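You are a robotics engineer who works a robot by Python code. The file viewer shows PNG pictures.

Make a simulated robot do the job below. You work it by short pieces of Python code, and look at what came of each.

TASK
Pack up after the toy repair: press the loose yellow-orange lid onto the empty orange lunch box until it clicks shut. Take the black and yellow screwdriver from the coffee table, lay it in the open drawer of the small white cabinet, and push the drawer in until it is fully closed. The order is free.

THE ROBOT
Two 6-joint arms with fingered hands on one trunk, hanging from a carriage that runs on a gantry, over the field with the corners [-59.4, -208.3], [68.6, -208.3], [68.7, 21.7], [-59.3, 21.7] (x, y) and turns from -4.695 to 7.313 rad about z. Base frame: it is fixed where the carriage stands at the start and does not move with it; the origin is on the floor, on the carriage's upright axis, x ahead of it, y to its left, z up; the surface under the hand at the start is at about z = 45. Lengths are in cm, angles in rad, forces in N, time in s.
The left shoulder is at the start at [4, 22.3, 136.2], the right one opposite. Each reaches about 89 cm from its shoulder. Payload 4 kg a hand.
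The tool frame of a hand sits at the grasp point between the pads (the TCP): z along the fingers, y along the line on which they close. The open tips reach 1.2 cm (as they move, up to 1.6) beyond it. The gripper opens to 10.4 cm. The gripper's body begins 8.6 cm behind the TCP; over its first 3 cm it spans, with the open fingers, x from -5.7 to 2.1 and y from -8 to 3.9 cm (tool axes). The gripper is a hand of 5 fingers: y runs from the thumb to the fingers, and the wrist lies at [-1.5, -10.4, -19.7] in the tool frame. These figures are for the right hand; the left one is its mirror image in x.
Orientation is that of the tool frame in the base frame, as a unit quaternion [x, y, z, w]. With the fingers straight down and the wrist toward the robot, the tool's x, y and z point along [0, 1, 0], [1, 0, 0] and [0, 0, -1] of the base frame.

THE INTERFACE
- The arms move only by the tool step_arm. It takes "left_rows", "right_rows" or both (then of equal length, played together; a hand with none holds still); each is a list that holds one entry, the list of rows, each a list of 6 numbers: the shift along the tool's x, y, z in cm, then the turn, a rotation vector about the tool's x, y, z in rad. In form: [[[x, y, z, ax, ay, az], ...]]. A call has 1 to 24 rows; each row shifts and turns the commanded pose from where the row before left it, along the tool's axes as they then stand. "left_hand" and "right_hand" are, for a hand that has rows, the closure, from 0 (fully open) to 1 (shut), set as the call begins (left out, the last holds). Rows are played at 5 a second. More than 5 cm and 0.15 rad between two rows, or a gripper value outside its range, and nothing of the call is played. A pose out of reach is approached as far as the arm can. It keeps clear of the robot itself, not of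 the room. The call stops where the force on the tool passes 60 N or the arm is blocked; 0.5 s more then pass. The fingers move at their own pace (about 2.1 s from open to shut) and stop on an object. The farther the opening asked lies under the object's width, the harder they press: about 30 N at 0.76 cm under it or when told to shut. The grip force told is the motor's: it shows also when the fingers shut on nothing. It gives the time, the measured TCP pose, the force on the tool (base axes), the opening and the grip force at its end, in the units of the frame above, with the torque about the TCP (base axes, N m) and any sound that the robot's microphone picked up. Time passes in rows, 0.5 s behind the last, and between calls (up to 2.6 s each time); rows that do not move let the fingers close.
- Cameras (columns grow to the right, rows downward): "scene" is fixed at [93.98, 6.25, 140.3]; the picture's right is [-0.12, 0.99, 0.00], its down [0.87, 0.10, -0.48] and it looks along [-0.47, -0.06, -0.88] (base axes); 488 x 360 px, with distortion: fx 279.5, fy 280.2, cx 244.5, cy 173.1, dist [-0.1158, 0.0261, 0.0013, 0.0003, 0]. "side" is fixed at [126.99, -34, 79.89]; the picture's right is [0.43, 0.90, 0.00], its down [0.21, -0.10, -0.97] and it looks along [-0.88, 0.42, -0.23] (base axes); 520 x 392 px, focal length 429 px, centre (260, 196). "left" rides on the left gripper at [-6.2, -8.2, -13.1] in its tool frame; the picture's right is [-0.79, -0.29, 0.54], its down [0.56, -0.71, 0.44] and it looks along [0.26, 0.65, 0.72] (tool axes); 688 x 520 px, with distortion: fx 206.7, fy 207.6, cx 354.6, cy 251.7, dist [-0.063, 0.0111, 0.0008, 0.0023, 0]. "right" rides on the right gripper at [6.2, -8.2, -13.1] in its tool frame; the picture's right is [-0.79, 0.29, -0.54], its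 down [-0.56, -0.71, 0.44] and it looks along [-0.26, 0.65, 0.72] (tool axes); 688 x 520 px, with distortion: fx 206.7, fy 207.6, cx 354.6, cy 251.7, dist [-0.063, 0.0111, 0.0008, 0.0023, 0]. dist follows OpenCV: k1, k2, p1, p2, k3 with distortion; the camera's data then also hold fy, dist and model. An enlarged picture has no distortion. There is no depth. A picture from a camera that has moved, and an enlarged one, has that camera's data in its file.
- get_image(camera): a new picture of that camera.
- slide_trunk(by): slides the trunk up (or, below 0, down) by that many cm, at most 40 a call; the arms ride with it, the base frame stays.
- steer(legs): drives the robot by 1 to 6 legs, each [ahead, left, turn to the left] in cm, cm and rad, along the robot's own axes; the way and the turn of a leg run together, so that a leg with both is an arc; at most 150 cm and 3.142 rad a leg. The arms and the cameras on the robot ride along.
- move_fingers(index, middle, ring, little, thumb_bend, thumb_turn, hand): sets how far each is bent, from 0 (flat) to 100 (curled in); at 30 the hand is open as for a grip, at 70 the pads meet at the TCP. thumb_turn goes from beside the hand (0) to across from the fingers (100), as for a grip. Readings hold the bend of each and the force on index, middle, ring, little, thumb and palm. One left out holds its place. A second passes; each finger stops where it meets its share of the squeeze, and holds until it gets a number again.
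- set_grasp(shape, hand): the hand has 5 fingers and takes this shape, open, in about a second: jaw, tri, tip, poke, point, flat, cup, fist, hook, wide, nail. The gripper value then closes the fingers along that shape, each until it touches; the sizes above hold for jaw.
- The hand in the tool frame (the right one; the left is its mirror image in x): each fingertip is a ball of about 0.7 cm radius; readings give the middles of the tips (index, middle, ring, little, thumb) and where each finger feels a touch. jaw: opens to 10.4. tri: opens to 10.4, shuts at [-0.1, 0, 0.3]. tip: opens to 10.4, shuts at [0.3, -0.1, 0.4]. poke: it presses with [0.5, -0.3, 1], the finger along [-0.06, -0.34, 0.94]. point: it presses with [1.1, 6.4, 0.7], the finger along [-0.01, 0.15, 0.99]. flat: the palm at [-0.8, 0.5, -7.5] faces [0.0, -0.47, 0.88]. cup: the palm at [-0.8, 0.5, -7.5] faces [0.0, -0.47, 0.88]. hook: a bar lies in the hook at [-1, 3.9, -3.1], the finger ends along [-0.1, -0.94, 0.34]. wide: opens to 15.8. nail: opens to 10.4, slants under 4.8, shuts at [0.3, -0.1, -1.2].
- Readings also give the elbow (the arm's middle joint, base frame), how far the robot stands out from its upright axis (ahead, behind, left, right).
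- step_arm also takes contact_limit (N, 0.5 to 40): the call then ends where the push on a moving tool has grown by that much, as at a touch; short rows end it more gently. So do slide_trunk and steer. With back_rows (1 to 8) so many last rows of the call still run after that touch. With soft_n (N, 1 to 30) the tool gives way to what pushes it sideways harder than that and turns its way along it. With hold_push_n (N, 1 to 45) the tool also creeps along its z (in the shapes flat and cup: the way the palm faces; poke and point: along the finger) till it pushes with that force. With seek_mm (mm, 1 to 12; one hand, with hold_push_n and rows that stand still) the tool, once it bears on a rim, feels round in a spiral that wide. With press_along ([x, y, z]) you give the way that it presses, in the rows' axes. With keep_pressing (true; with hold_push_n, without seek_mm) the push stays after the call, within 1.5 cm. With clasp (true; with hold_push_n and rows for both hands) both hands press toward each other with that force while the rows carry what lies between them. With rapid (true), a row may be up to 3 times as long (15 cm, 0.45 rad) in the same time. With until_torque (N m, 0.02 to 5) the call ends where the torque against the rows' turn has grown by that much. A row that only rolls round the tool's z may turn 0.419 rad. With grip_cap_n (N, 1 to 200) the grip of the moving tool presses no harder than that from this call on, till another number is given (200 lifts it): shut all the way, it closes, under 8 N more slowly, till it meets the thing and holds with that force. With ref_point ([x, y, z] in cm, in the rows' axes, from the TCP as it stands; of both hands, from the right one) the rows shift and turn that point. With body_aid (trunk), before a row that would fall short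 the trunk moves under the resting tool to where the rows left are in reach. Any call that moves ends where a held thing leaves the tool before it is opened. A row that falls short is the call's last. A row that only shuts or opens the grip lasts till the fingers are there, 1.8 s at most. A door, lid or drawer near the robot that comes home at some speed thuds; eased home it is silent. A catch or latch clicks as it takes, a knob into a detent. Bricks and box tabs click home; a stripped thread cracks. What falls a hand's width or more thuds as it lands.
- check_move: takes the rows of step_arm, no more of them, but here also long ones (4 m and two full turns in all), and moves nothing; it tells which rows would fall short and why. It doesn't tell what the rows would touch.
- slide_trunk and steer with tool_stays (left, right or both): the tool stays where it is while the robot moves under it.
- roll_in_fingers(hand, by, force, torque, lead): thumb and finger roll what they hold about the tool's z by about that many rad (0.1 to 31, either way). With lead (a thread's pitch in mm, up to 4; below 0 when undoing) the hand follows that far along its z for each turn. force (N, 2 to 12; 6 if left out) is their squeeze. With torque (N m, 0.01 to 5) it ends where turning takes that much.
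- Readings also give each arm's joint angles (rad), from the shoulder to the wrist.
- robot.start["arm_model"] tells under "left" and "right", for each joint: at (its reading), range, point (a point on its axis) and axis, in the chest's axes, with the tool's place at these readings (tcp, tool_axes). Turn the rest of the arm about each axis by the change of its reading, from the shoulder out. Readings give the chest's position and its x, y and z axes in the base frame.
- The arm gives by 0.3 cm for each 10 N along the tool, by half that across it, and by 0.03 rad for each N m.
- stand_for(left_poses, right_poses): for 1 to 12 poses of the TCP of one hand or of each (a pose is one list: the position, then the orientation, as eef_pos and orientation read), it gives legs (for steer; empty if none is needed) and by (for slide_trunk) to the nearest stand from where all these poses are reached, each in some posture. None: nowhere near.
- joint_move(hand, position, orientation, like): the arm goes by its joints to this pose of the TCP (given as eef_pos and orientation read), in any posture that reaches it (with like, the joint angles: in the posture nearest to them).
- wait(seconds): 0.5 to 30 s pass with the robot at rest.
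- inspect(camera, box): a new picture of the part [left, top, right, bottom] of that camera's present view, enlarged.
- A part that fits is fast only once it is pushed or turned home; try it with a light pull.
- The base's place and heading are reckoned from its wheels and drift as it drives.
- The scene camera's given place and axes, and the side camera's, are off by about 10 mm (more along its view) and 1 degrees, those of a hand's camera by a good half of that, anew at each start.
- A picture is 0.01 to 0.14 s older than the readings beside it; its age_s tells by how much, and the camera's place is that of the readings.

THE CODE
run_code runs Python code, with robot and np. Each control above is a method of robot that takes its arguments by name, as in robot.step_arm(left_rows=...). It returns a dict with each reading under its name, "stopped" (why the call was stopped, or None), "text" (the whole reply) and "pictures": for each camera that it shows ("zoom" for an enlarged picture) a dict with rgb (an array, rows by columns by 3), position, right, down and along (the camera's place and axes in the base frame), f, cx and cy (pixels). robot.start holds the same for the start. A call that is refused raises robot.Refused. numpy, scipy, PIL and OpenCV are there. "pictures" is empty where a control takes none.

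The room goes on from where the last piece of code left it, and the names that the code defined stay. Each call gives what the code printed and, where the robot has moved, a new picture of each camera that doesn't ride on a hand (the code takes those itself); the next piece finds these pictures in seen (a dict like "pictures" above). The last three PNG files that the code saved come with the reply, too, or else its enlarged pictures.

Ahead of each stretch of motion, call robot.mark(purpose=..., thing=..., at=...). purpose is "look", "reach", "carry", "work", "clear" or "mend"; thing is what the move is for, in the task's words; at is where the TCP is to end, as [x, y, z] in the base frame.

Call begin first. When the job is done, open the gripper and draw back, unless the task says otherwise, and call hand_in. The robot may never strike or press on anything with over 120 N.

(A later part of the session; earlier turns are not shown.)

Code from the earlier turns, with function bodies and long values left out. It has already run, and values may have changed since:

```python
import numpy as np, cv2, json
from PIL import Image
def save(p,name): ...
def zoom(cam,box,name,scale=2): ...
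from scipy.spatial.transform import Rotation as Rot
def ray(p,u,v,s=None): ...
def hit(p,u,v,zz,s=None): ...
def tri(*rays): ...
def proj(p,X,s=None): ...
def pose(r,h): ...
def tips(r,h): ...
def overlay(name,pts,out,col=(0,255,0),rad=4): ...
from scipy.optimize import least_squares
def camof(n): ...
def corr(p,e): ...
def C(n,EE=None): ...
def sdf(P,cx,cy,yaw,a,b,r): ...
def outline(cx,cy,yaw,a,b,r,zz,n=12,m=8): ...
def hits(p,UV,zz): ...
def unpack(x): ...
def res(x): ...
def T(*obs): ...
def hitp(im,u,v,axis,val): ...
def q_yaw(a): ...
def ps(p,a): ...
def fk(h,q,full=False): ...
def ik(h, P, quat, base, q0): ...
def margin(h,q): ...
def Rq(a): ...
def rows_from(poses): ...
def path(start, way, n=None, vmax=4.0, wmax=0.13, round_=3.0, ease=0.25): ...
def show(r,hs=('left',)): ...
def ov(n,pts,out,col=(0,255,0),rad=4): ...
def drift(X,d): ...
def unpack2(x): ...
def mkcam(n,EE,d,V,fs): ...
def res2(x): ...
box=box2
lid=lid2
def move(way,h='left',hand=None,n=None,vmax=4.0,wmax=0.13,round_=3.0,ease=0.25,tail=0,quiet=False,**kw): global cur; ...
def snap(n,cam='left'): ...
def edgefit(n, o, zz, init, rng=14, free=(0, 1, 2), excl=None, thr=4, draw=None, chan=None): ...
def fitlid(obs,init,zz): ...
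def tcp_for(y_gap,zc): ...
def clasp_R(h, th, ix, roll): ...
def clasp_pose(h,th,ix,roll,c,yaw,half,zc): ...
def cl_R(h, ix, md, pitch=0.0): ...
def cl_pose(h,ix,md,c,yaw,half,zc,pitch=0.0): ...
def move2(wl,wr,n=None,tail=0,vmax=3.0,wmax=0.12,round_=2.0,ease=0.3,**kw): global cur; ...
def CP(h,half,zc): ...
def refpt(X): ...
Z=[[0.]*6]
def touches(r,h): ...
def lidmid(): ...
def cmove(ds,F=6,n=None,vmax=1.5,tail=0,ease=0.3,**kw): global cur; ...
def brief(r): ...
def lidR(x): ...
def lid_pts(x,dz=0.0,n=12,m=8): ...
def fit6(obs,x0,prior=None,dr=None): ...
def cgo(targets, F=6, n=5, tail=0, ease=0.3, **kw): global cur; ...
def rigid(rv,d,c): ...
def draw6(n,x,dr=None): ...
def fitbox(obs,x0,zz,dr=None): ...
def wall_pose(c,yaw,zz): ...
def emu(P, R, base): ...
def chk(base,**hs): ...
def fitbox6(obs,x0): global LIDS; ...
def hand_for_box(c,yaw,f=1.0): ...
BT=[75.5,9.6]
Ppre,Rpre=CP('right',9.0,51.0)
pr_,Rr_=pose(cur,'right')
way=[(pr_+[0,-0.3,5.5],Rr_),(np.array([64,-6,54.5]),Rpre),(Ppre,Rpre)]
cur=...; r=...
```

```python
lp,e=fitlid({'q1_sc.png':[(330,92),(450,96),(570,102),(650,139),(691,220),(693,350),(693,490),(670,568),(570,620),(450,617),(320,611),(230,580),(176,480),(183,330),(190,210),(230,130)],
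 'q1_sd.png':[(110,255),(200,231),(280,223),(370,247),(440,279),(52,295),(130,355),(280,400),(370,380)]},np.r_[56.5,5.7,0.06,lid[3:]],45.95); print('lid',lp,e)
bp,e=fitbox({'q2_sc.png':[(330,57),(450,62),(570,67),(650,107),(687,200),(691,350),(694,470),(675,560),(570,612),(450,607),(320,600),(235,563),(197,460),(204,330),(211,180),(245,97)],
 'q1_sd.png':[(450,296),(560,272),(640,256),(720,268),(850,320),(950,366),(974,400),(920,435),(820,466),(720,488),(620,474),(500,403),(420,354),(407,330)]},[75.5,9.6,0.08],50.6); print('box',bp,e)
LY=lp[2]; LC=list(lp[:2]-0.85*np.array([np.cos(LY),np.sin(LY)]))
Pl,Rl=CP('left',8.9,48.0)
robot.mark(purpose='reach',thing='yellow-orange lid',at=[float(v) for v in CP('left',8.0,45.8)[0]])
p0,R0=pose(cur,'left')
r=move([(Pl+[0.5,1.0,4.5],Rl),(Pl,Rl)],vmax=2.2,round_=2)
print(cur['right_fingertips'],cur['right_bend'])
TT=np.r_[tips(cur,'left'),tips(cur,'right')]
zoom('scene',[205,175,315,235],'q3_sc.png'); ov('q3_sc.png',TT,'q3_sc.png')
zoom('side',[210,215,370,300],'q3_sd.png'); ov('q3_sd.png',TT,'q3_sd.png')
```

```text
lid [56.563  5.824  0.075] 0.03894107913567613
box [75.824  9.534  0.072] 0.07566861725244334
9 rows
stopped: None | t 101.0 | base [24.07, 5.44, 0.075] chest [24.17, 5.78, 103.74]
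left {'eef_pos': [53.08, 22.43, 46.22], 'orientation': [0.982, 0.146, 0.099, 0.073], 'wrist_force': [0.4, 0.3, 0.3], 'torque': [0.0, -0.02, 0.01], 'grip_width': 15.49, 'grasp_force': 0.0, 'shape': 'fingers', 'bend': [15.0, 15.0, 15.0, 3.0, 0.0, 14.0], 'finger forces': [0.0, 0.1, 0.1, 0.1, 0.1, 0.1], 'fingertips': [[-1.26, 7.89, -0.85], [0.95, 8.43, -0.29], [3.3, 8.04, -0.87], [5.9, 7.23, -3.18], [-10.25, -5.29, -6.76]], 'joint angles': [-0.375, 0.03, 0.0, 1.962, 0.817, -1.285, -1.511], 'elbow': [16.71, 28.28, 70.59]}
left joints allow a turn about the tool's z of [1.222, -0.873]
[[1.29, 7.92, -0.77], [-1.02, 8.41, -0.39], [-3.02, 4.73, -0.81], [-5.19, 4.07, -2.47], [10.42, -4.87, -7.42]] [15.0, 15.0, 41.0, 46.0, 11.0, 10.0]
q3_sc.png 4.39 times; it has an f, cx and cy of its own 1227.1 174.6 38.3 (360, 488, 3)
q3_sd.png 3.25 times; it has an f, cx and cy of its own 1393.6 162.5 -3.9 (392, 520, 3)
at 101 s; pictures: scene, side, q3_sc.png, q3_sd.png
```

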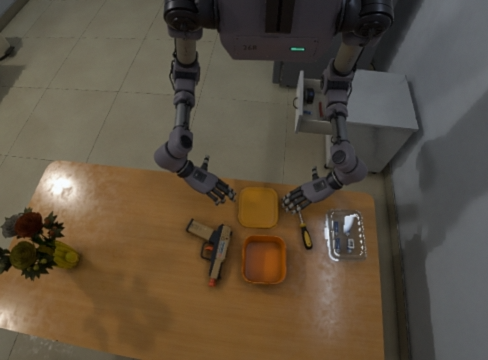

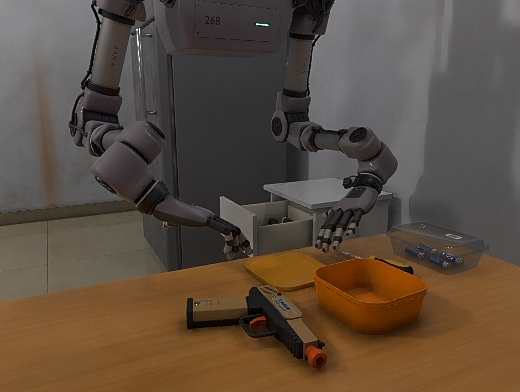

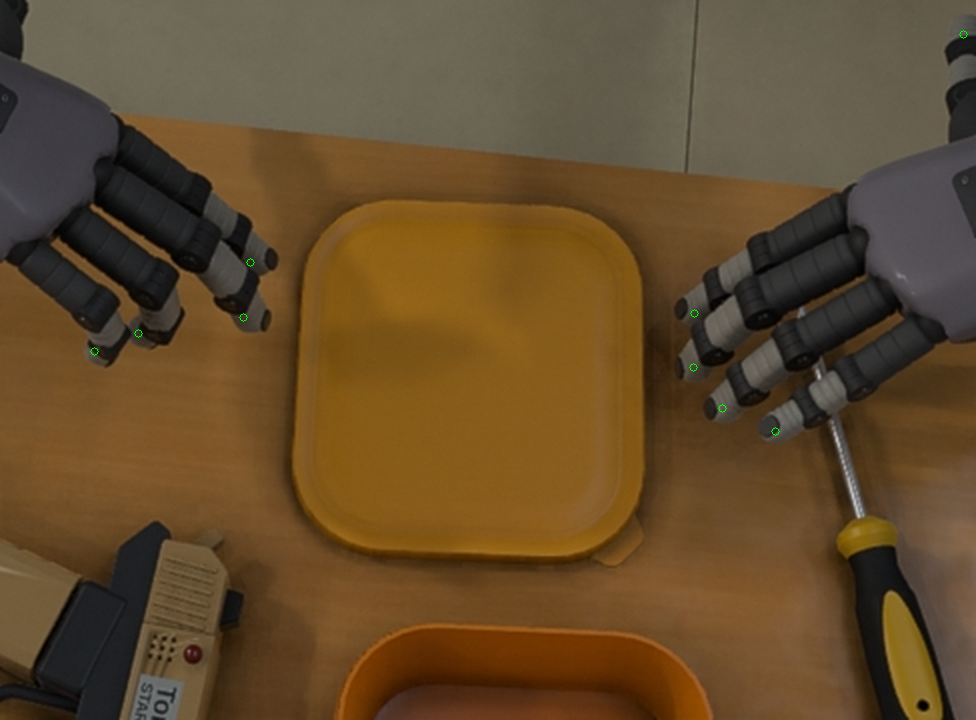

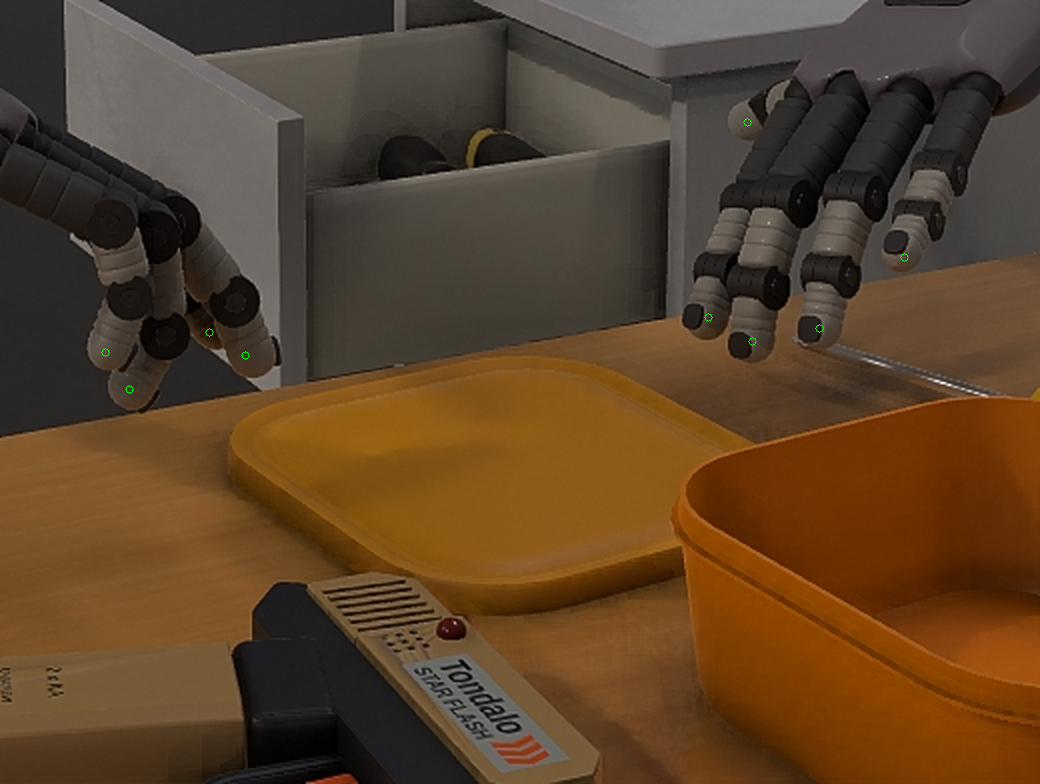

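```python
def CPo(h,half,zc):
    P_,R_=CP(h,half,zc); return P_+(np.array([0,-0.25,0]) if h=='right' else np.array([0.05,0,0])),R_
robot.mark(purpose='reach',thing='yellow-orange lid',at=[float(v) for v in CPo('left',8.0,45.82)[0]])
r=move2([CPo('left',8.75,46.3),CPo('left',8.15,45.85)],[CPo('right',8.75,46.3),CPo('right',8.15,45.85)],n=9,vmax=0.9,round_=0.5,ease=0.3)
print(tips(cur,'left'),tips(cur,'right'))
r=robot.step_arm(left_rows=[Z*4],right_rows=[Z*4],clasp=True,hold_push_n=5,ref_point=refpt(lidmid())); cur=r; brief(r)
zoom('scene',[222,180,298,235],'q4_sc.png')
zoom('side',[225,230,355,305],'q4_sd.png')
c=np.array([*lp[:2],45.6]); n_=np.array([-np.sin(LY),np.cos(LY),0])
ov('q4_sc.png',c+np.linspace(-7.1,7.1,15)[:,None]*n_,'q4_sco.png',rad=2)
```

```text
9 rows
stopped: None | t 103.3 | base [24.07, 5.44, 0.075] chest [24.19, 5.78, 103.74]
left {'eef_pos': [53.02, 21.63, 43.78], 'orientation': [0.982, 0.146, 0.098, 0.073], 'wrist_force': [0.1, 0.2, -0.5], 'torque': [-0.03, 0.03, -0.05], 'grip_width': 15.49, 'grasp_force': 0.1, 'shape': 'fingers', 'bend': [15.0, 15.0, 15.0, 3.0, 0.0, 14.0], 'finger forces': [0.0, 0.0, 0.0, 0.0, 0.0, 0.0], 'fingertips': [[-1.26, 7.89, -0.85], [0.95, 8.43, -0.29], [3.3, 8.04, -0.87], [5.9, 7.23, -3.18], [-10.25, -5.29, -6.76]], 'joint angles': [-0.356, 0.005, 0.0, 1.878, 0.81, -1.246, -1.567], 'elbow': [17.39, 27.62, 70.27]}
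right {'eef_pos': [55.3, -10.57, 43.89], 'orientation': [0.092, 0.989, 0.081, 0.084], 'wrist_force': [-0.6, 0.8, 0.2], 'torque': [0.0, -0.01, 0.0], 'grip_width': 15.56, 'grasp_force': 0.0, 'shape': 'fingers', 'bend': [15.0, 15.0, 18.0, 24.0, 12.0, 10.0], 'finger forces': [0.0, 0.0, 0.1, 0.0, 0.0, 0.1], 'fingertips': [[1.29, 7.92, -0.77], [-1.02, 8.41, -0.39], [-3.3, 7.65, -0.8], [-5.55, 6.04, -2.58], [10.48, -4.95, -7.44]], 'joint angles': [-0.374, 0.168, 0.0, 1.878, 0.955, -1.183, -1.506], 'elbow': [20.93, -22.81, 70.93]}
left joints allow a turn about the tool's z of [1.047, -0.698]
right joints allow a turn about the tool's z of [1.222, -1.571]
[[53.805 13.879 45.745]
 [56.145 13.968 45.673]
 [58.119 15.111 46.571]
 [59.844 16.925 49.117]
 [40.519 24.33  47.676]] [[ 55.244  -2.747  45.835]
 [ 57.633  -2.669  45.901]
 [ 59.641  -3.911  46.511]
 [ 61.227  -6.17   48.3  ]
 [ 42.965 -14.399  48.673]]
stopped None t 104.6 base [24.07, 5.44, 0.075] chest z 103.74
  left [53.33, 21.21, 43.91] F [-0.2, 3.5, 1.2] [-0.09, 2.1, 0.88] fing [2.2, 2.7, 0.0, 0.0, 0.0, 0.0] touch [[53.97, 13.25, 45.2], [56.39, 12.99, 45.09]] tips [[54.06, 13.76, 45.58], [56.44, 13.74, 45.72]]
  right [55.07, -10.22, 43.89] F [0.1, -3.8, -0.7] [-0.34, -1.68, 0.44] fing [3.7, 0.2, 0.0, 0.0, 0.0, 0.0] touch [[54.61, -1.71, 45.6], None] tips [[55.04, -2.53, 45.84], [57.39, -2.31, 45.9]]
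q4_sc.png 6.37 times; it has an f, cx and cy of its own 1779.4 144.0 -40.6 (360, 488, 3)
q4_sd.png 4.00 times; it has an f, cx and cy of its own 1715.2 140.0 -90.0 (392, 520, 3)
at 105 s; pictures: scene, side, q4_sc.png, q4_sd.png, q4_sco.png
```

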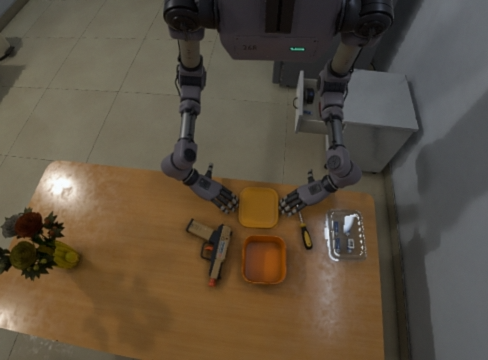

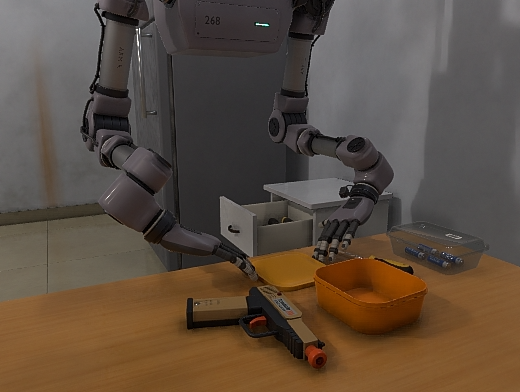

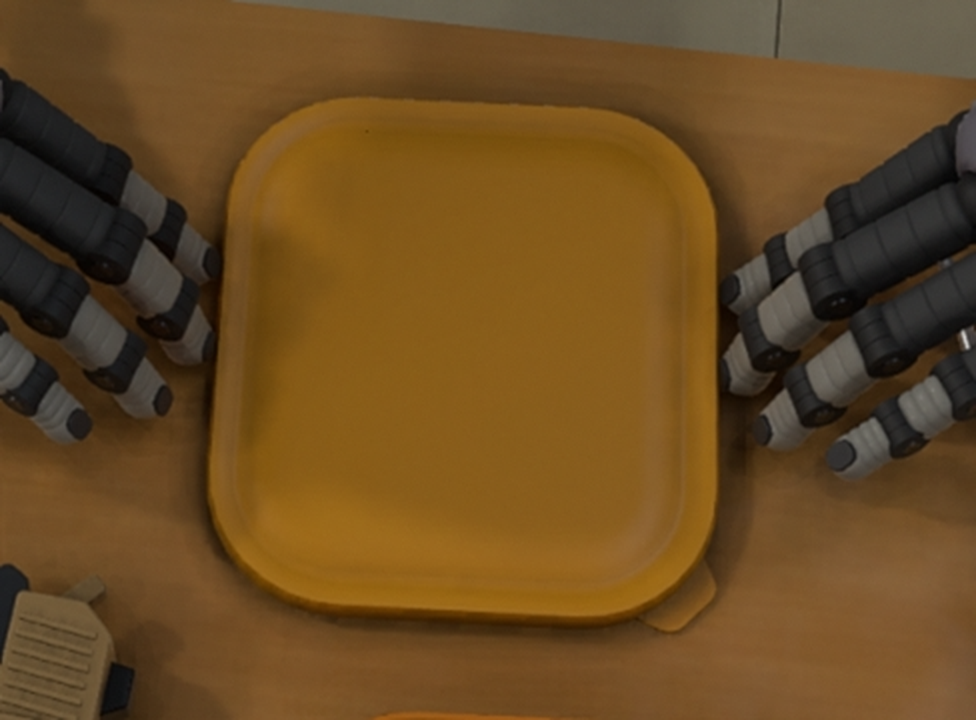

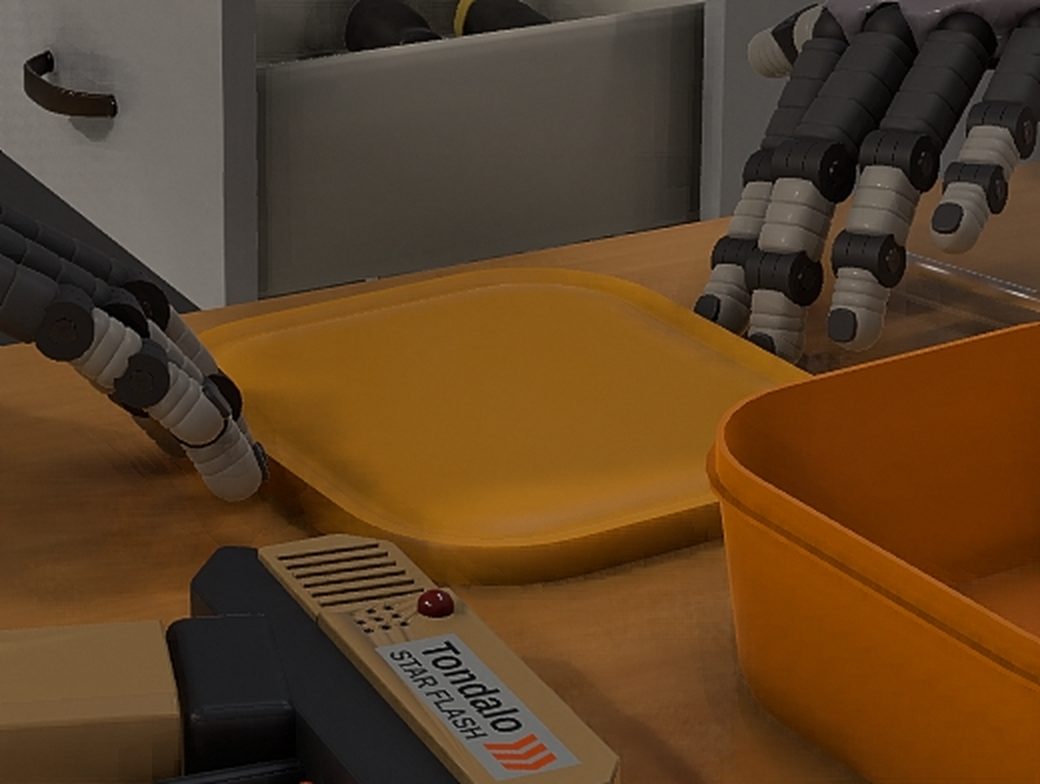

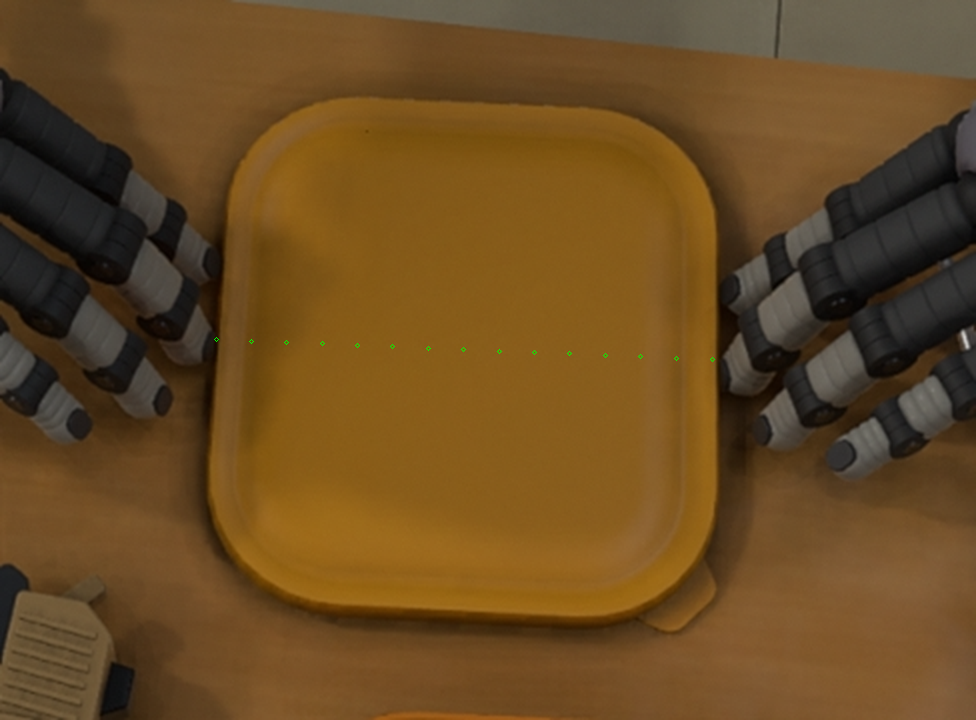

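```python
robot.mark(purpose='carry',thing='yellow-orange lid',at=[72.5,24.9,49.5])
r=cmove([[0,0,2.5]],F=5,n=5)
print(cur['left_fingertips'][:2],cur['right_fingertips'][:2])
zoom('scene',[222,175,298,232],'q5_sc.png')
zoom('side',[225,220,355,300],'q5_sd.png')
```

```text
stopped None t 106.1 base [24.07, 5.44, 0.075] chest z 103.74
  left [53.15, 21.25, 46.41] F [-1.0, 2.6, 0.0] None fing [0.8, 2.9, 0.0, 0.1, 0.0, 0.0] touch [[53.67, 12.78, 47.91], [56.23, 13.03, 47.68]] tips [[53.9, 13.79, 48.06], [56.28, 13.78, 48.19]]
  right [55.02, -10.0, 46.4] F [-0.6, -3.6, 0.5] None fing [2.8, 1.2, 0.0, 0.0, 0.0, 0.0] touch [[54.67, -1.44, 47.93], [57.06, -1.39, 47.82]] tips [[54.89, -2.3, 48.28], [57.34, -2.09, 48.41]]
[[-1.28, 7.54, -0.63], [0.97, 8.23, -0.24]] [[1.33, 7.78, -0.74], [-1.02, 8.41, -0.39]]
q5_sc.png 6.27 times; it has an f, cx and cy of its own 1753.3 145.7 -11.9 (360, 488, 3)
q5_sd.png 4.00 times; it has an f, cx and cy of its own 1715.2 140.0 -60.0 (392, 520, 3)
at 106 s; pictures: scene, side, q5_sc.png, q5_sd.png
```

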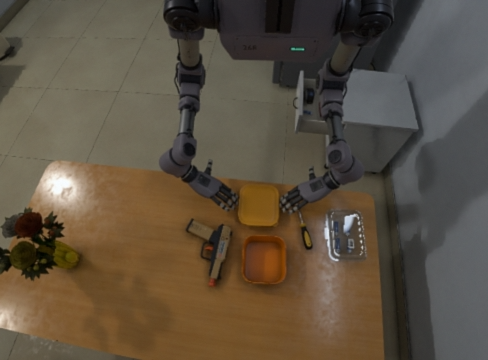

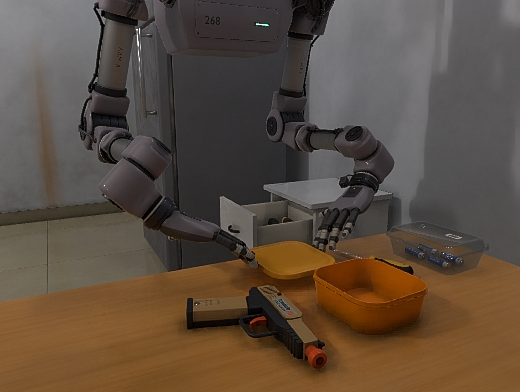

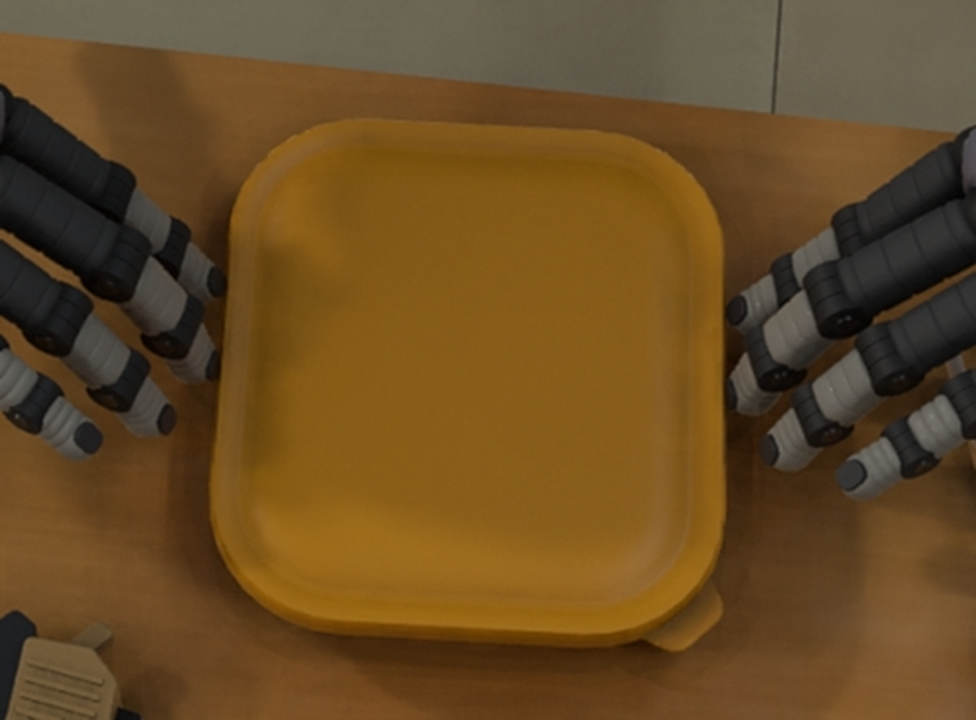

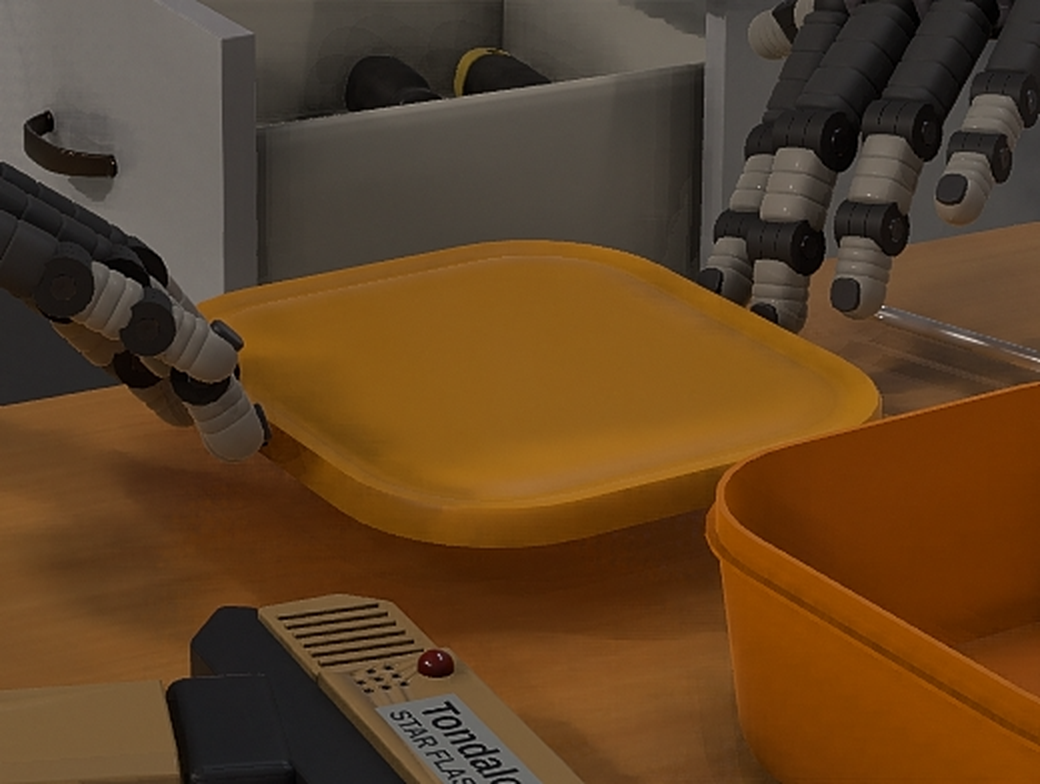

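```python
obs={('q5_sc.png',0):[(360,118),(480,123),(610,131),(690,174),(723,250),(724,380),(724,510),(695,585),(600,634),(470,627),(340,621),(255,587),(212,490),(222,350),(231,225),(275,148)],
('q5_sd.png',0):[(230,291),(350,267),(460,246),(540,239),(640,257),(800,337),(872,385),(300,443),(380,491),(490,511),(600,497),(720,467)],
('q5_sd.png',-0.95):[(330,497),(410,537),(500,548),(600,534),(700,509)]}
xq,sg,e=fit6(obs,np.array([56.5,5.9,48.4,0,0,0.07])); print(xq,sg,e); draw6('q5_sd.png',xq)
```

```text
[56.589  5.963 48.351 -0.001  0.011  0.067] [0.035 0.016 0.017 0.003 0.002 0.005] 1.2160581488598514
at 106 s; pictures: d_q5_sd.png
```

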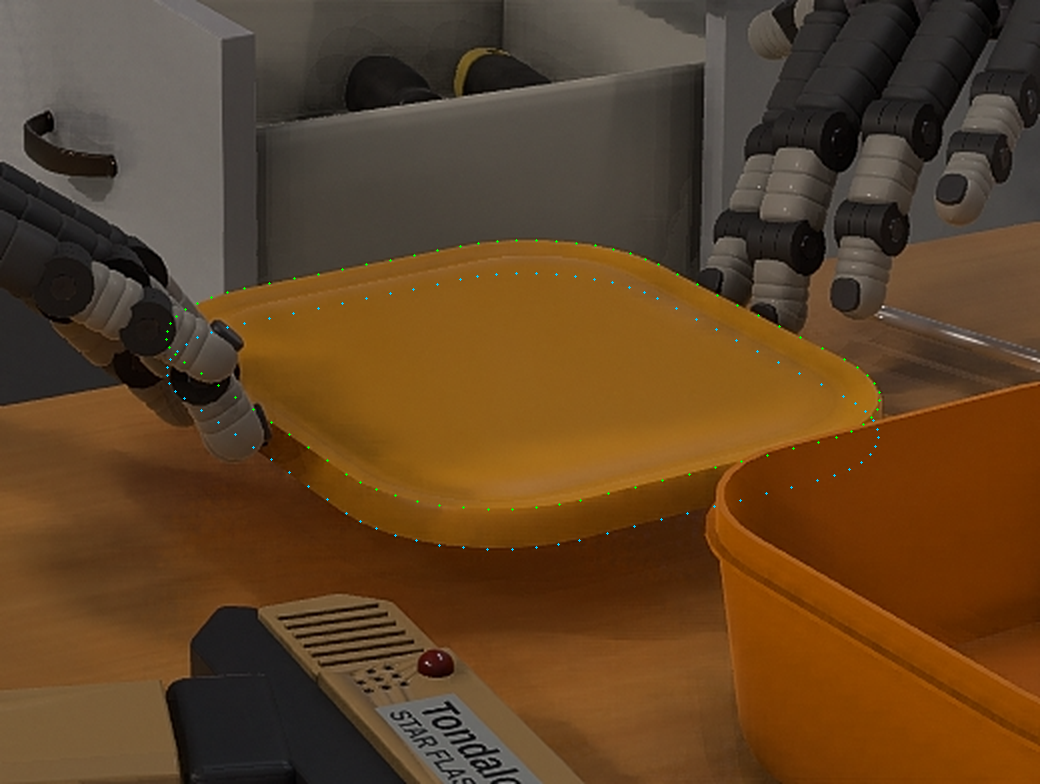

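```python
d=np.array([bp[0]-xq[0],bp[1]-xq[1],0])
ds=[[0.6,0.1,5.0],np.array([3.5,0.65,6.3]),d*0.85+[0,0,6.2],d+[0,0,4.6]]
tg={h:[(pose(cur,h)[0]+np.array(k),pose(cur,h)[1]) for k in ds] for h in('left','right')}
print(robot.check_move(**{h+'_rows':[rows_from([pose(cur,h)]+tg[h])] for h in tg})['text'])
robot.mark(purpose='carry',thing='yellow-orange lid',at=[float(v) for v in tg['left'][-1][0]])
r=cgo(tg,F=5.5,n=18,ease=0.25)
print(cur['left_fingertips'][:2],cur['right_fingertips'][:2])
zoom('scene',[228,226,304,290],'q6_sc.png')
zoom('side',[300,235,440,345],'q6_sd.png')
```

```text
every row is in reach
left fingertips at the last pose, as now bent (base frame): [[73.1, 17.1, 52.6], [75.5, 17.1, 52.7], [77.5, 18.1, 53.7], [79.2, 19.9, 56.4], [59.9, 27.3, 54.9]]
right fingertips at the last pose, as now bent (base frame): [[74.3, 1.3, 52.8], [76.7, 1.5, 52.7], [78.8, 0.7, 53.7], [80.8, -0.8, 56.4], [62.2, -10.3, 55.7]]
stopped None t 110.5 base [24.07, 5.44, 0.075] chest z 103.74
  left [72.33, 24.74, 50.83] F [0.4, 6.3, 0.2] None fing [1.4, 4.3, 0.0, 0.0, 0.0, 0.0] touch [[72.95, 16.42, 52.2], [75.31, 16.59, 52.36]] tips [[73.09, 17.26, 52.34], [75.48, 17.28, 52.61]]
  right [74.34, -6.34, 50.78] F [0.0, -6.2, -0.8] None fing [3.7, 1.9, 0.0, 0.0, 0.0, 0.1] touch [[73.96, 2.22, 52.48], [76.5, 2.32, 52.39]] tips [[74.18, 1.3, 52.65], [76.65, 1.58, 52.83]]
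[[-1.32, 7.54, -0.49], [0.97, 8.23, -0.24]] [[1.35, 7.71, -0.74], [-1.02, 8.43, -0.43]]
q6_sc.png 5.41 times; it has an f, cx and cy of its own 1512.1 124.6 -286.7 (360, 488, 3)
q6_sd.png 3.56 times; it has an f, cx and cy of its own 1528.1 -132.0 -139.0 (392, 520, 3)
at 110 s; pictures: scene, side, q6_sc.png, q6_sd.png
```

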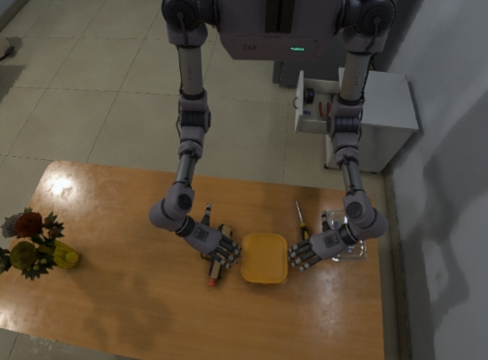

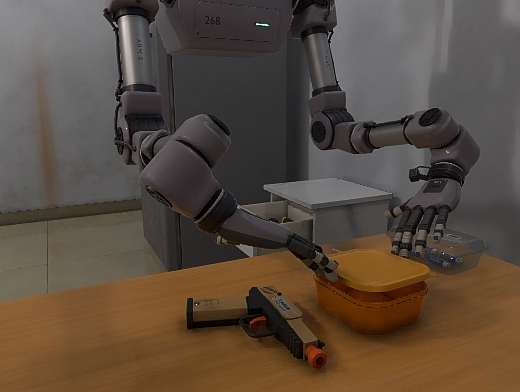

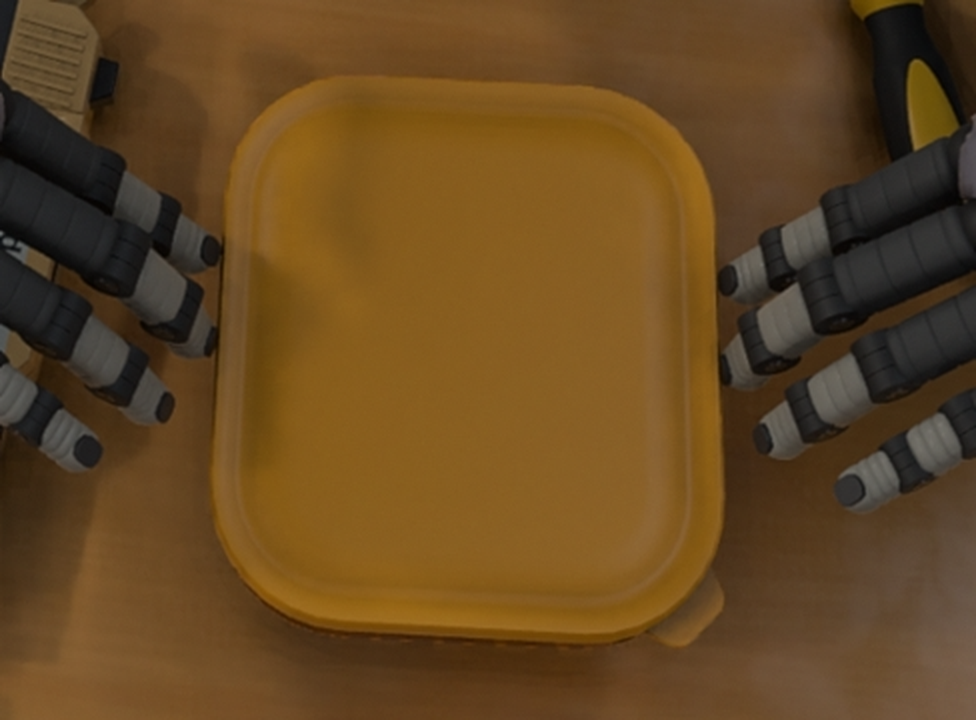

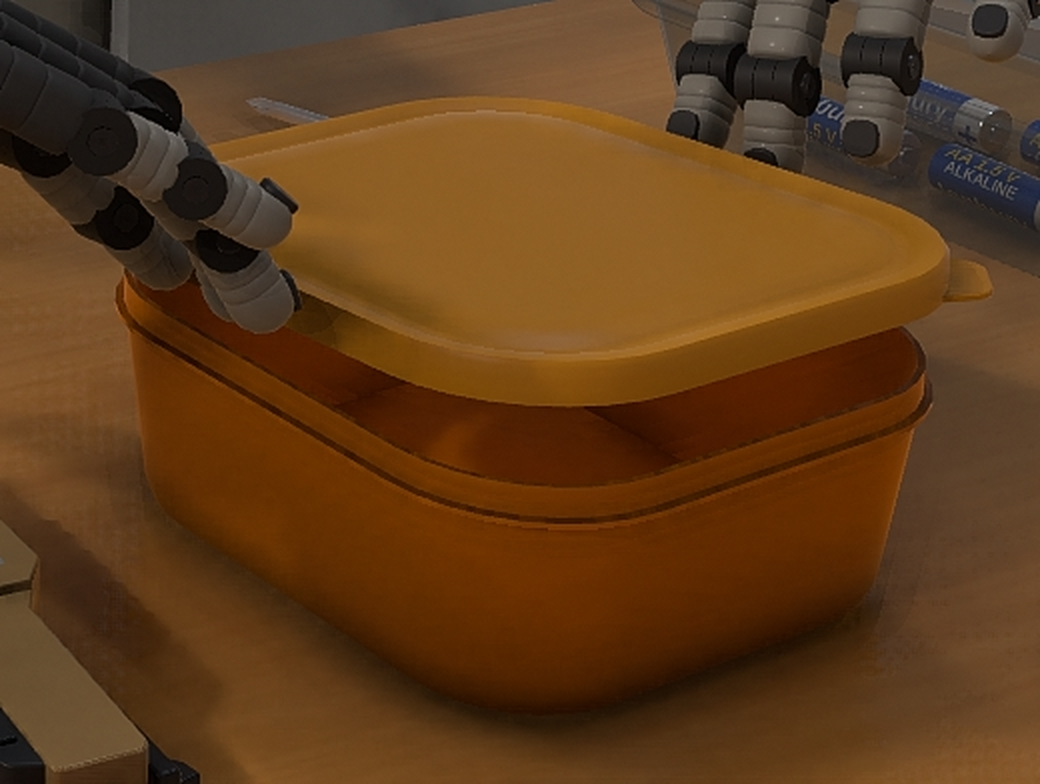

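```python
obs={('q6_sc.png',0):[(350,75),(470,80),(590,86),(675,126),(714,210),(719,350),(724,490),(700,572),(590,633),(460,627),(330,620),(250,579),(213,480),(222,330),(228,190),(270,103)],
('q6_sd.png',0):[(240,159),(350,117),(420,101),(490,96),(580,108),(700,142),(850,189),(930,226),(950,252),(900,283),(760,320),(640,354),(560,361),(460,352),(340,309)],
('q6_sd.png',-0.95):[(330,351),(440,392),(560,406),(660,396),(800,356),(900,325)]}
xh,sg,e=fit6(obs,np.array([75.8,9.5,52.9,0,0,0.07])); print(xh,sg,e)
Usc=[(330,57),(450,62),(570,67),(650,107),(687,200),(691,350),(694,470),(675,560),(570,612),(450,607),(320,600),(235,563),(197,460),(204,330),(211,180),(245,97)]
print('box scene',fitbox({'q2_sc.png':Usc},bp,50.6))
Usd=[(150,305),(250,365),(350,421),(440,469),(560,490),(660,474),(780,433),(880,398),(926,362)]
print('box side',fitbox({'q6_sd.png':Usd},bp,50.6))
def fb6(obs):
    def f(x): return np.concatenate([sdf(hits(C(n),U,x[3]),x[0],x[1],x[2],*box[3:6]) for n,U in obs.items()])/0.05
    s=least_squares(f,[*bp,50.6],loss='soft_l1'); return s.x,np.sqrt(np.mean(s.fun**2))*.05
bb,e=fb6({'q2_sc.png':Usc,'q6_sd.png':Usd}); print(bb,e)
draw6('q6_sd.png',xh); draw6('q6_sc.png',xh)
im=np.array(Image.open('d_q6_sd.png'))
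for u,v in proj(C('q6_sd.png'),outline(*bb[:3],*box[3:6],bb[3])): cv2.circle(im,(int(round(u)),int(round(v))),1,(255,255,255),-1)
Image.fromarray(im).save('d_q6_sd.png')
ov('q2_sc.png',outline(*bb[:3],*box[3:6],bb[3]),'d_q2.png',rad=1)
```

```text
[75.774  9.533 52.866 -0.007 -0.069  0.073] [0.024 0.018 0.015 0.002 0.002 0.005] 2.8136418432915233
box scene (array([75.809,  9.528,  0.076]), np.float64(0.028422845923161723))
box side (array([75.73 ,  9.53 ,  0.076]), np.float64(0.05996150930142522))
[75.803  9.518  0.076 50.624] 0.048248004949743614
at 110 s; pictures: d_q6_sc.png, d_q6_sd.png, d_q2.png
```

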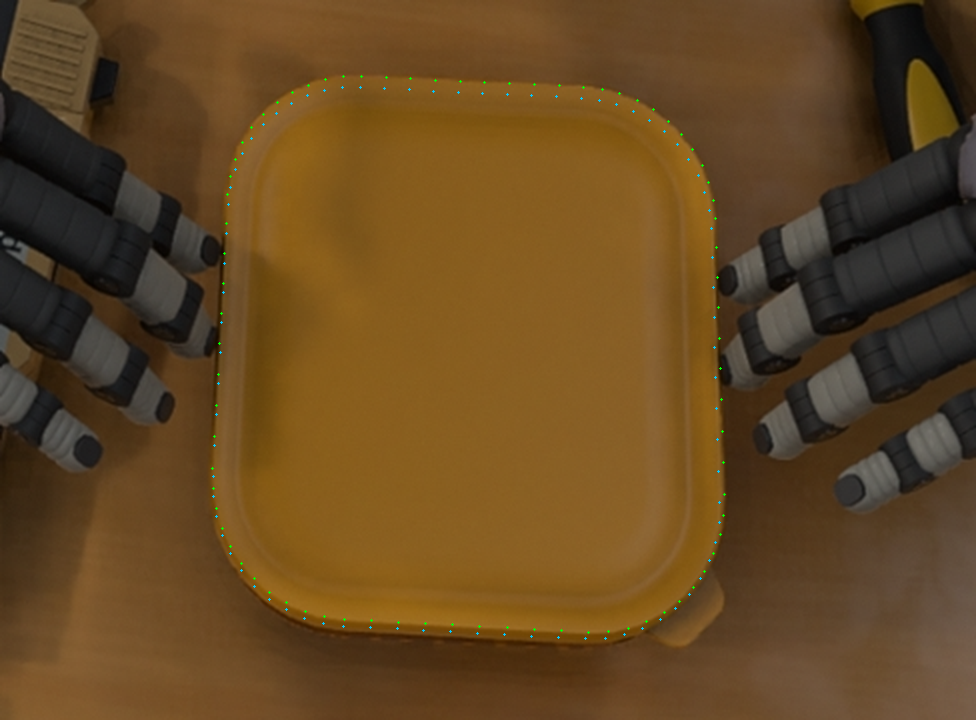

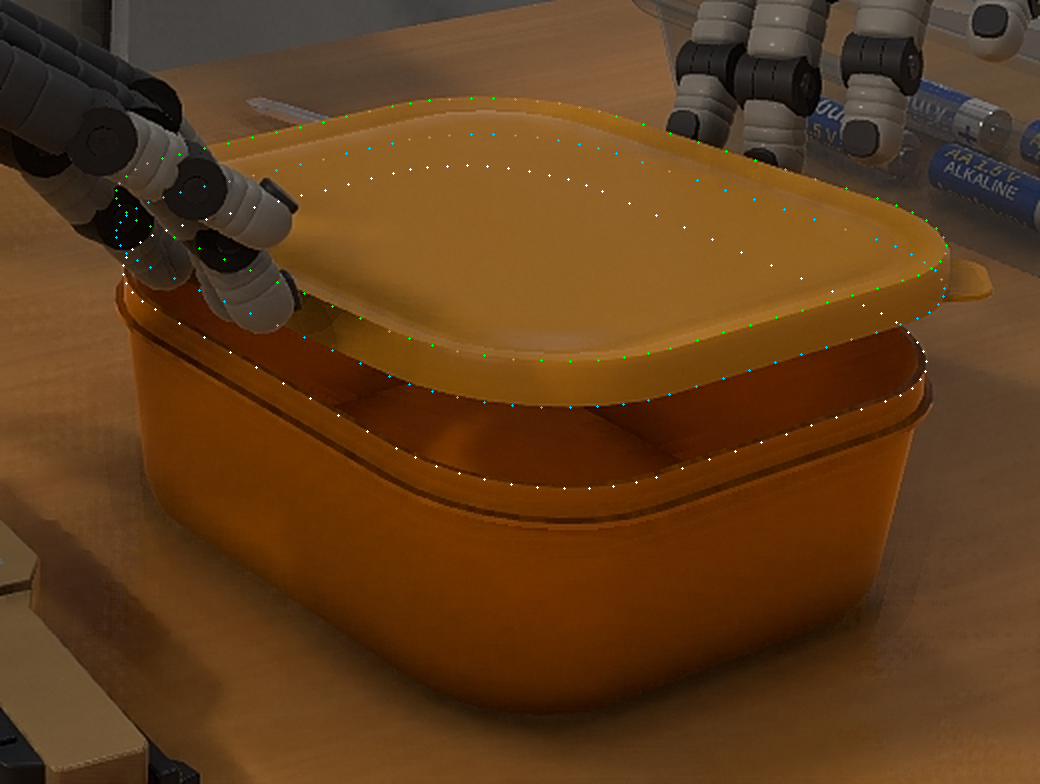

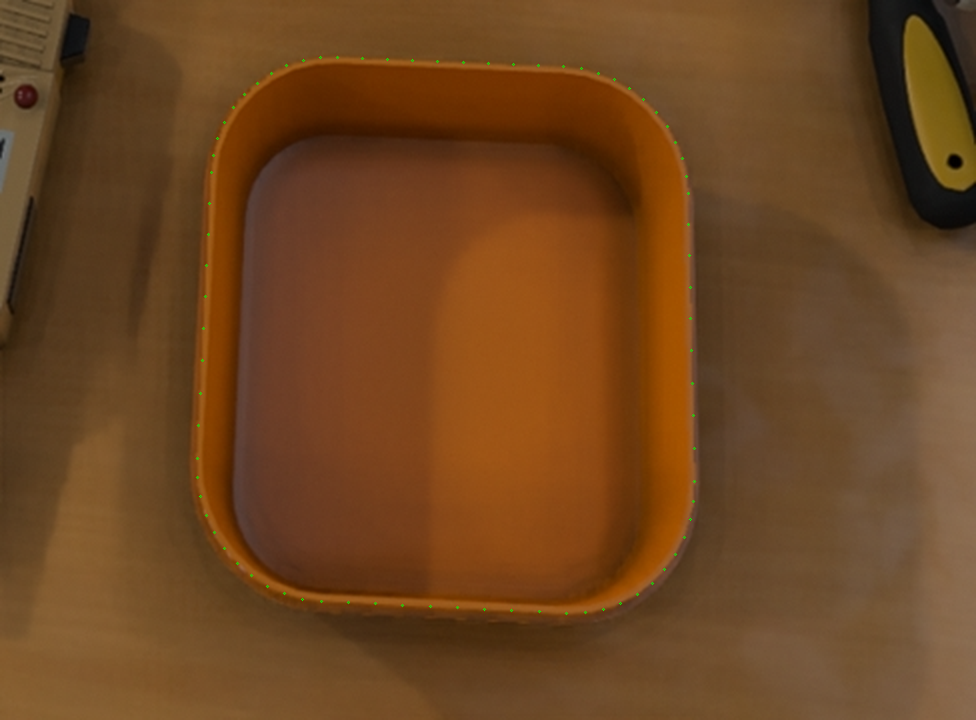

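```python
def corr_to(x,target_top,extra=np.zeros(3)):
    Rn=Rot.from_euler('z',bb[2]); Q=Rn*lidR(x).inv()
    c=x[:3]+lidR(x).apply([0,0,-0.6]); ct=np.array([bb[0],bb[1],target_top-0.6])+extra
    return rigid(Q.as_rotvec(),ct-c,c)
tg=corr_to(xh,51.85)
robot.mark(purpose='carry',thing='yellow-orange lid',at=[float(v) for v in tg['left'][0]])
r=cgo({h:[tg[h]] for h in tg},F=5,n=4,tail=1)
zoom('scene',[228,226,304,290],'q7_sc.png')
zoom('side',[300,235,440,345],'q7_sd.png')
```

```text
stopped None t 112.0 base [24.07, 5.44, 0.075] chest z 103.74
  left [72.18, 24.73, 50.17] F [0.4, 4.7, 0.1] None fing [2.0, 3.0, 0.0, 0.1, 0.0, 0.0] touch [[72.84, 16.36, 51.5], [75.37, 16.62, 51.33]] tips [[73.09, 17.24, 51.64], [75.47, 17.28, 51.7]]
  right [74.34, -6.48, 49.92] F [1.4, -5.5, -0.7] None fing [3.5, 1.6, 0.1, 0.0, 0.0, 0.0] touch [[73.97, 2.03, 51.58], [76.57, 2.14, 51.22]] tips [[74.29, 1.17, 51.75], [76.7, 1.37, 51.59]]
q7_sc.png 5.41 times; it has an f, cx and cy of its own 1512.1 124.6 -286.7 (360, 488, 3)
q7_sd.png 3.56 times; it has an f, cx and cy of its own 1528.1 -132.0 -139.0 (392, 520, 3)
at 112 s; pictures: scene, side, q7_sc.png, q7_sd.png
```

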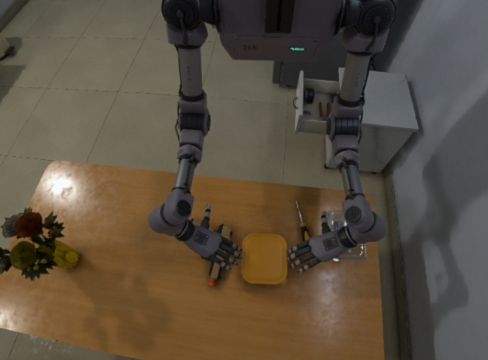

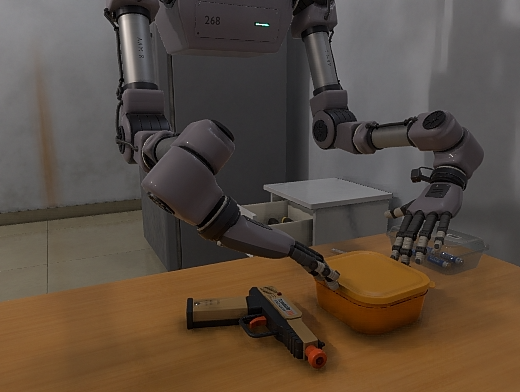

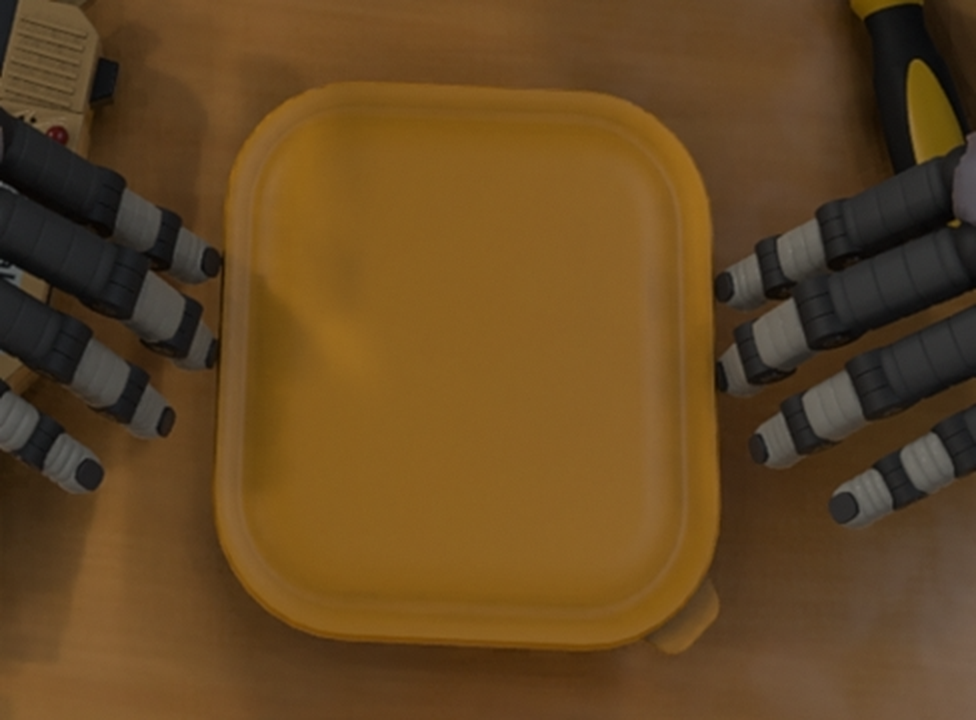

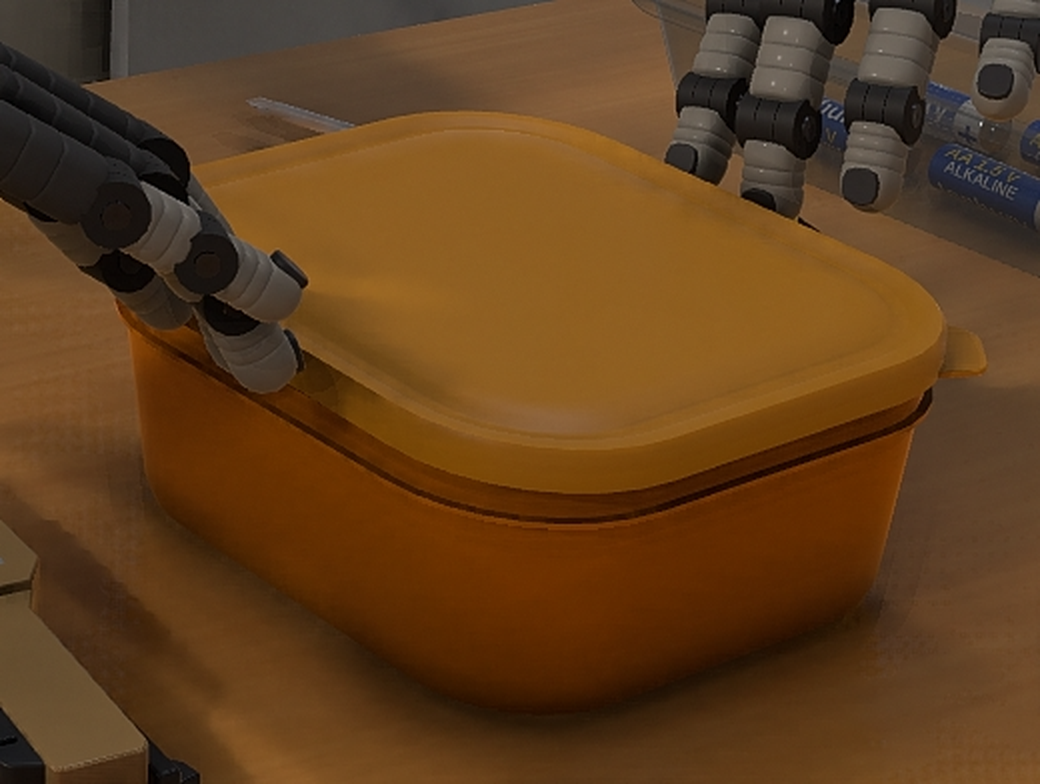

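```python
obs={('q7_sc.png',0):[(350,82),(470,86),(590,91),(672,131),(710,210),(715,350),(719,490),(697,577),(590,643),(460,638),(340,632),(255,591),(216,490),(223,330),(229,190),(272,110)],
('q7_sd.png',0):[(200,166),(300,141),(400,117),(470,110),(560,124),(650,157),(850,245),(925,292),(945,330),(895,368),(760,411),(650,443),(570,448),(460,428),(340,371)],
('q7_sd.png',-0.95):[(340,414),(450,472),(580,493),(680,480),(800,440),(900,403)]}
xh,sg,e=fit6(obs,np.array([75.8,9.5,51.8,0,0,0.07])); print(xh,sg,e)
draw6('q7_sd.png',xh); draw6('q7_sc.png',xh)
```

```text
[75.862  9.569 51.781 -0.003  0.031  0.083] [0.016 0.016 0.014 0.003 0.002 0.004] 0.9497010901742359
at 112 s; pictures: d_q7_sd.png, d_q7_sc.png
```

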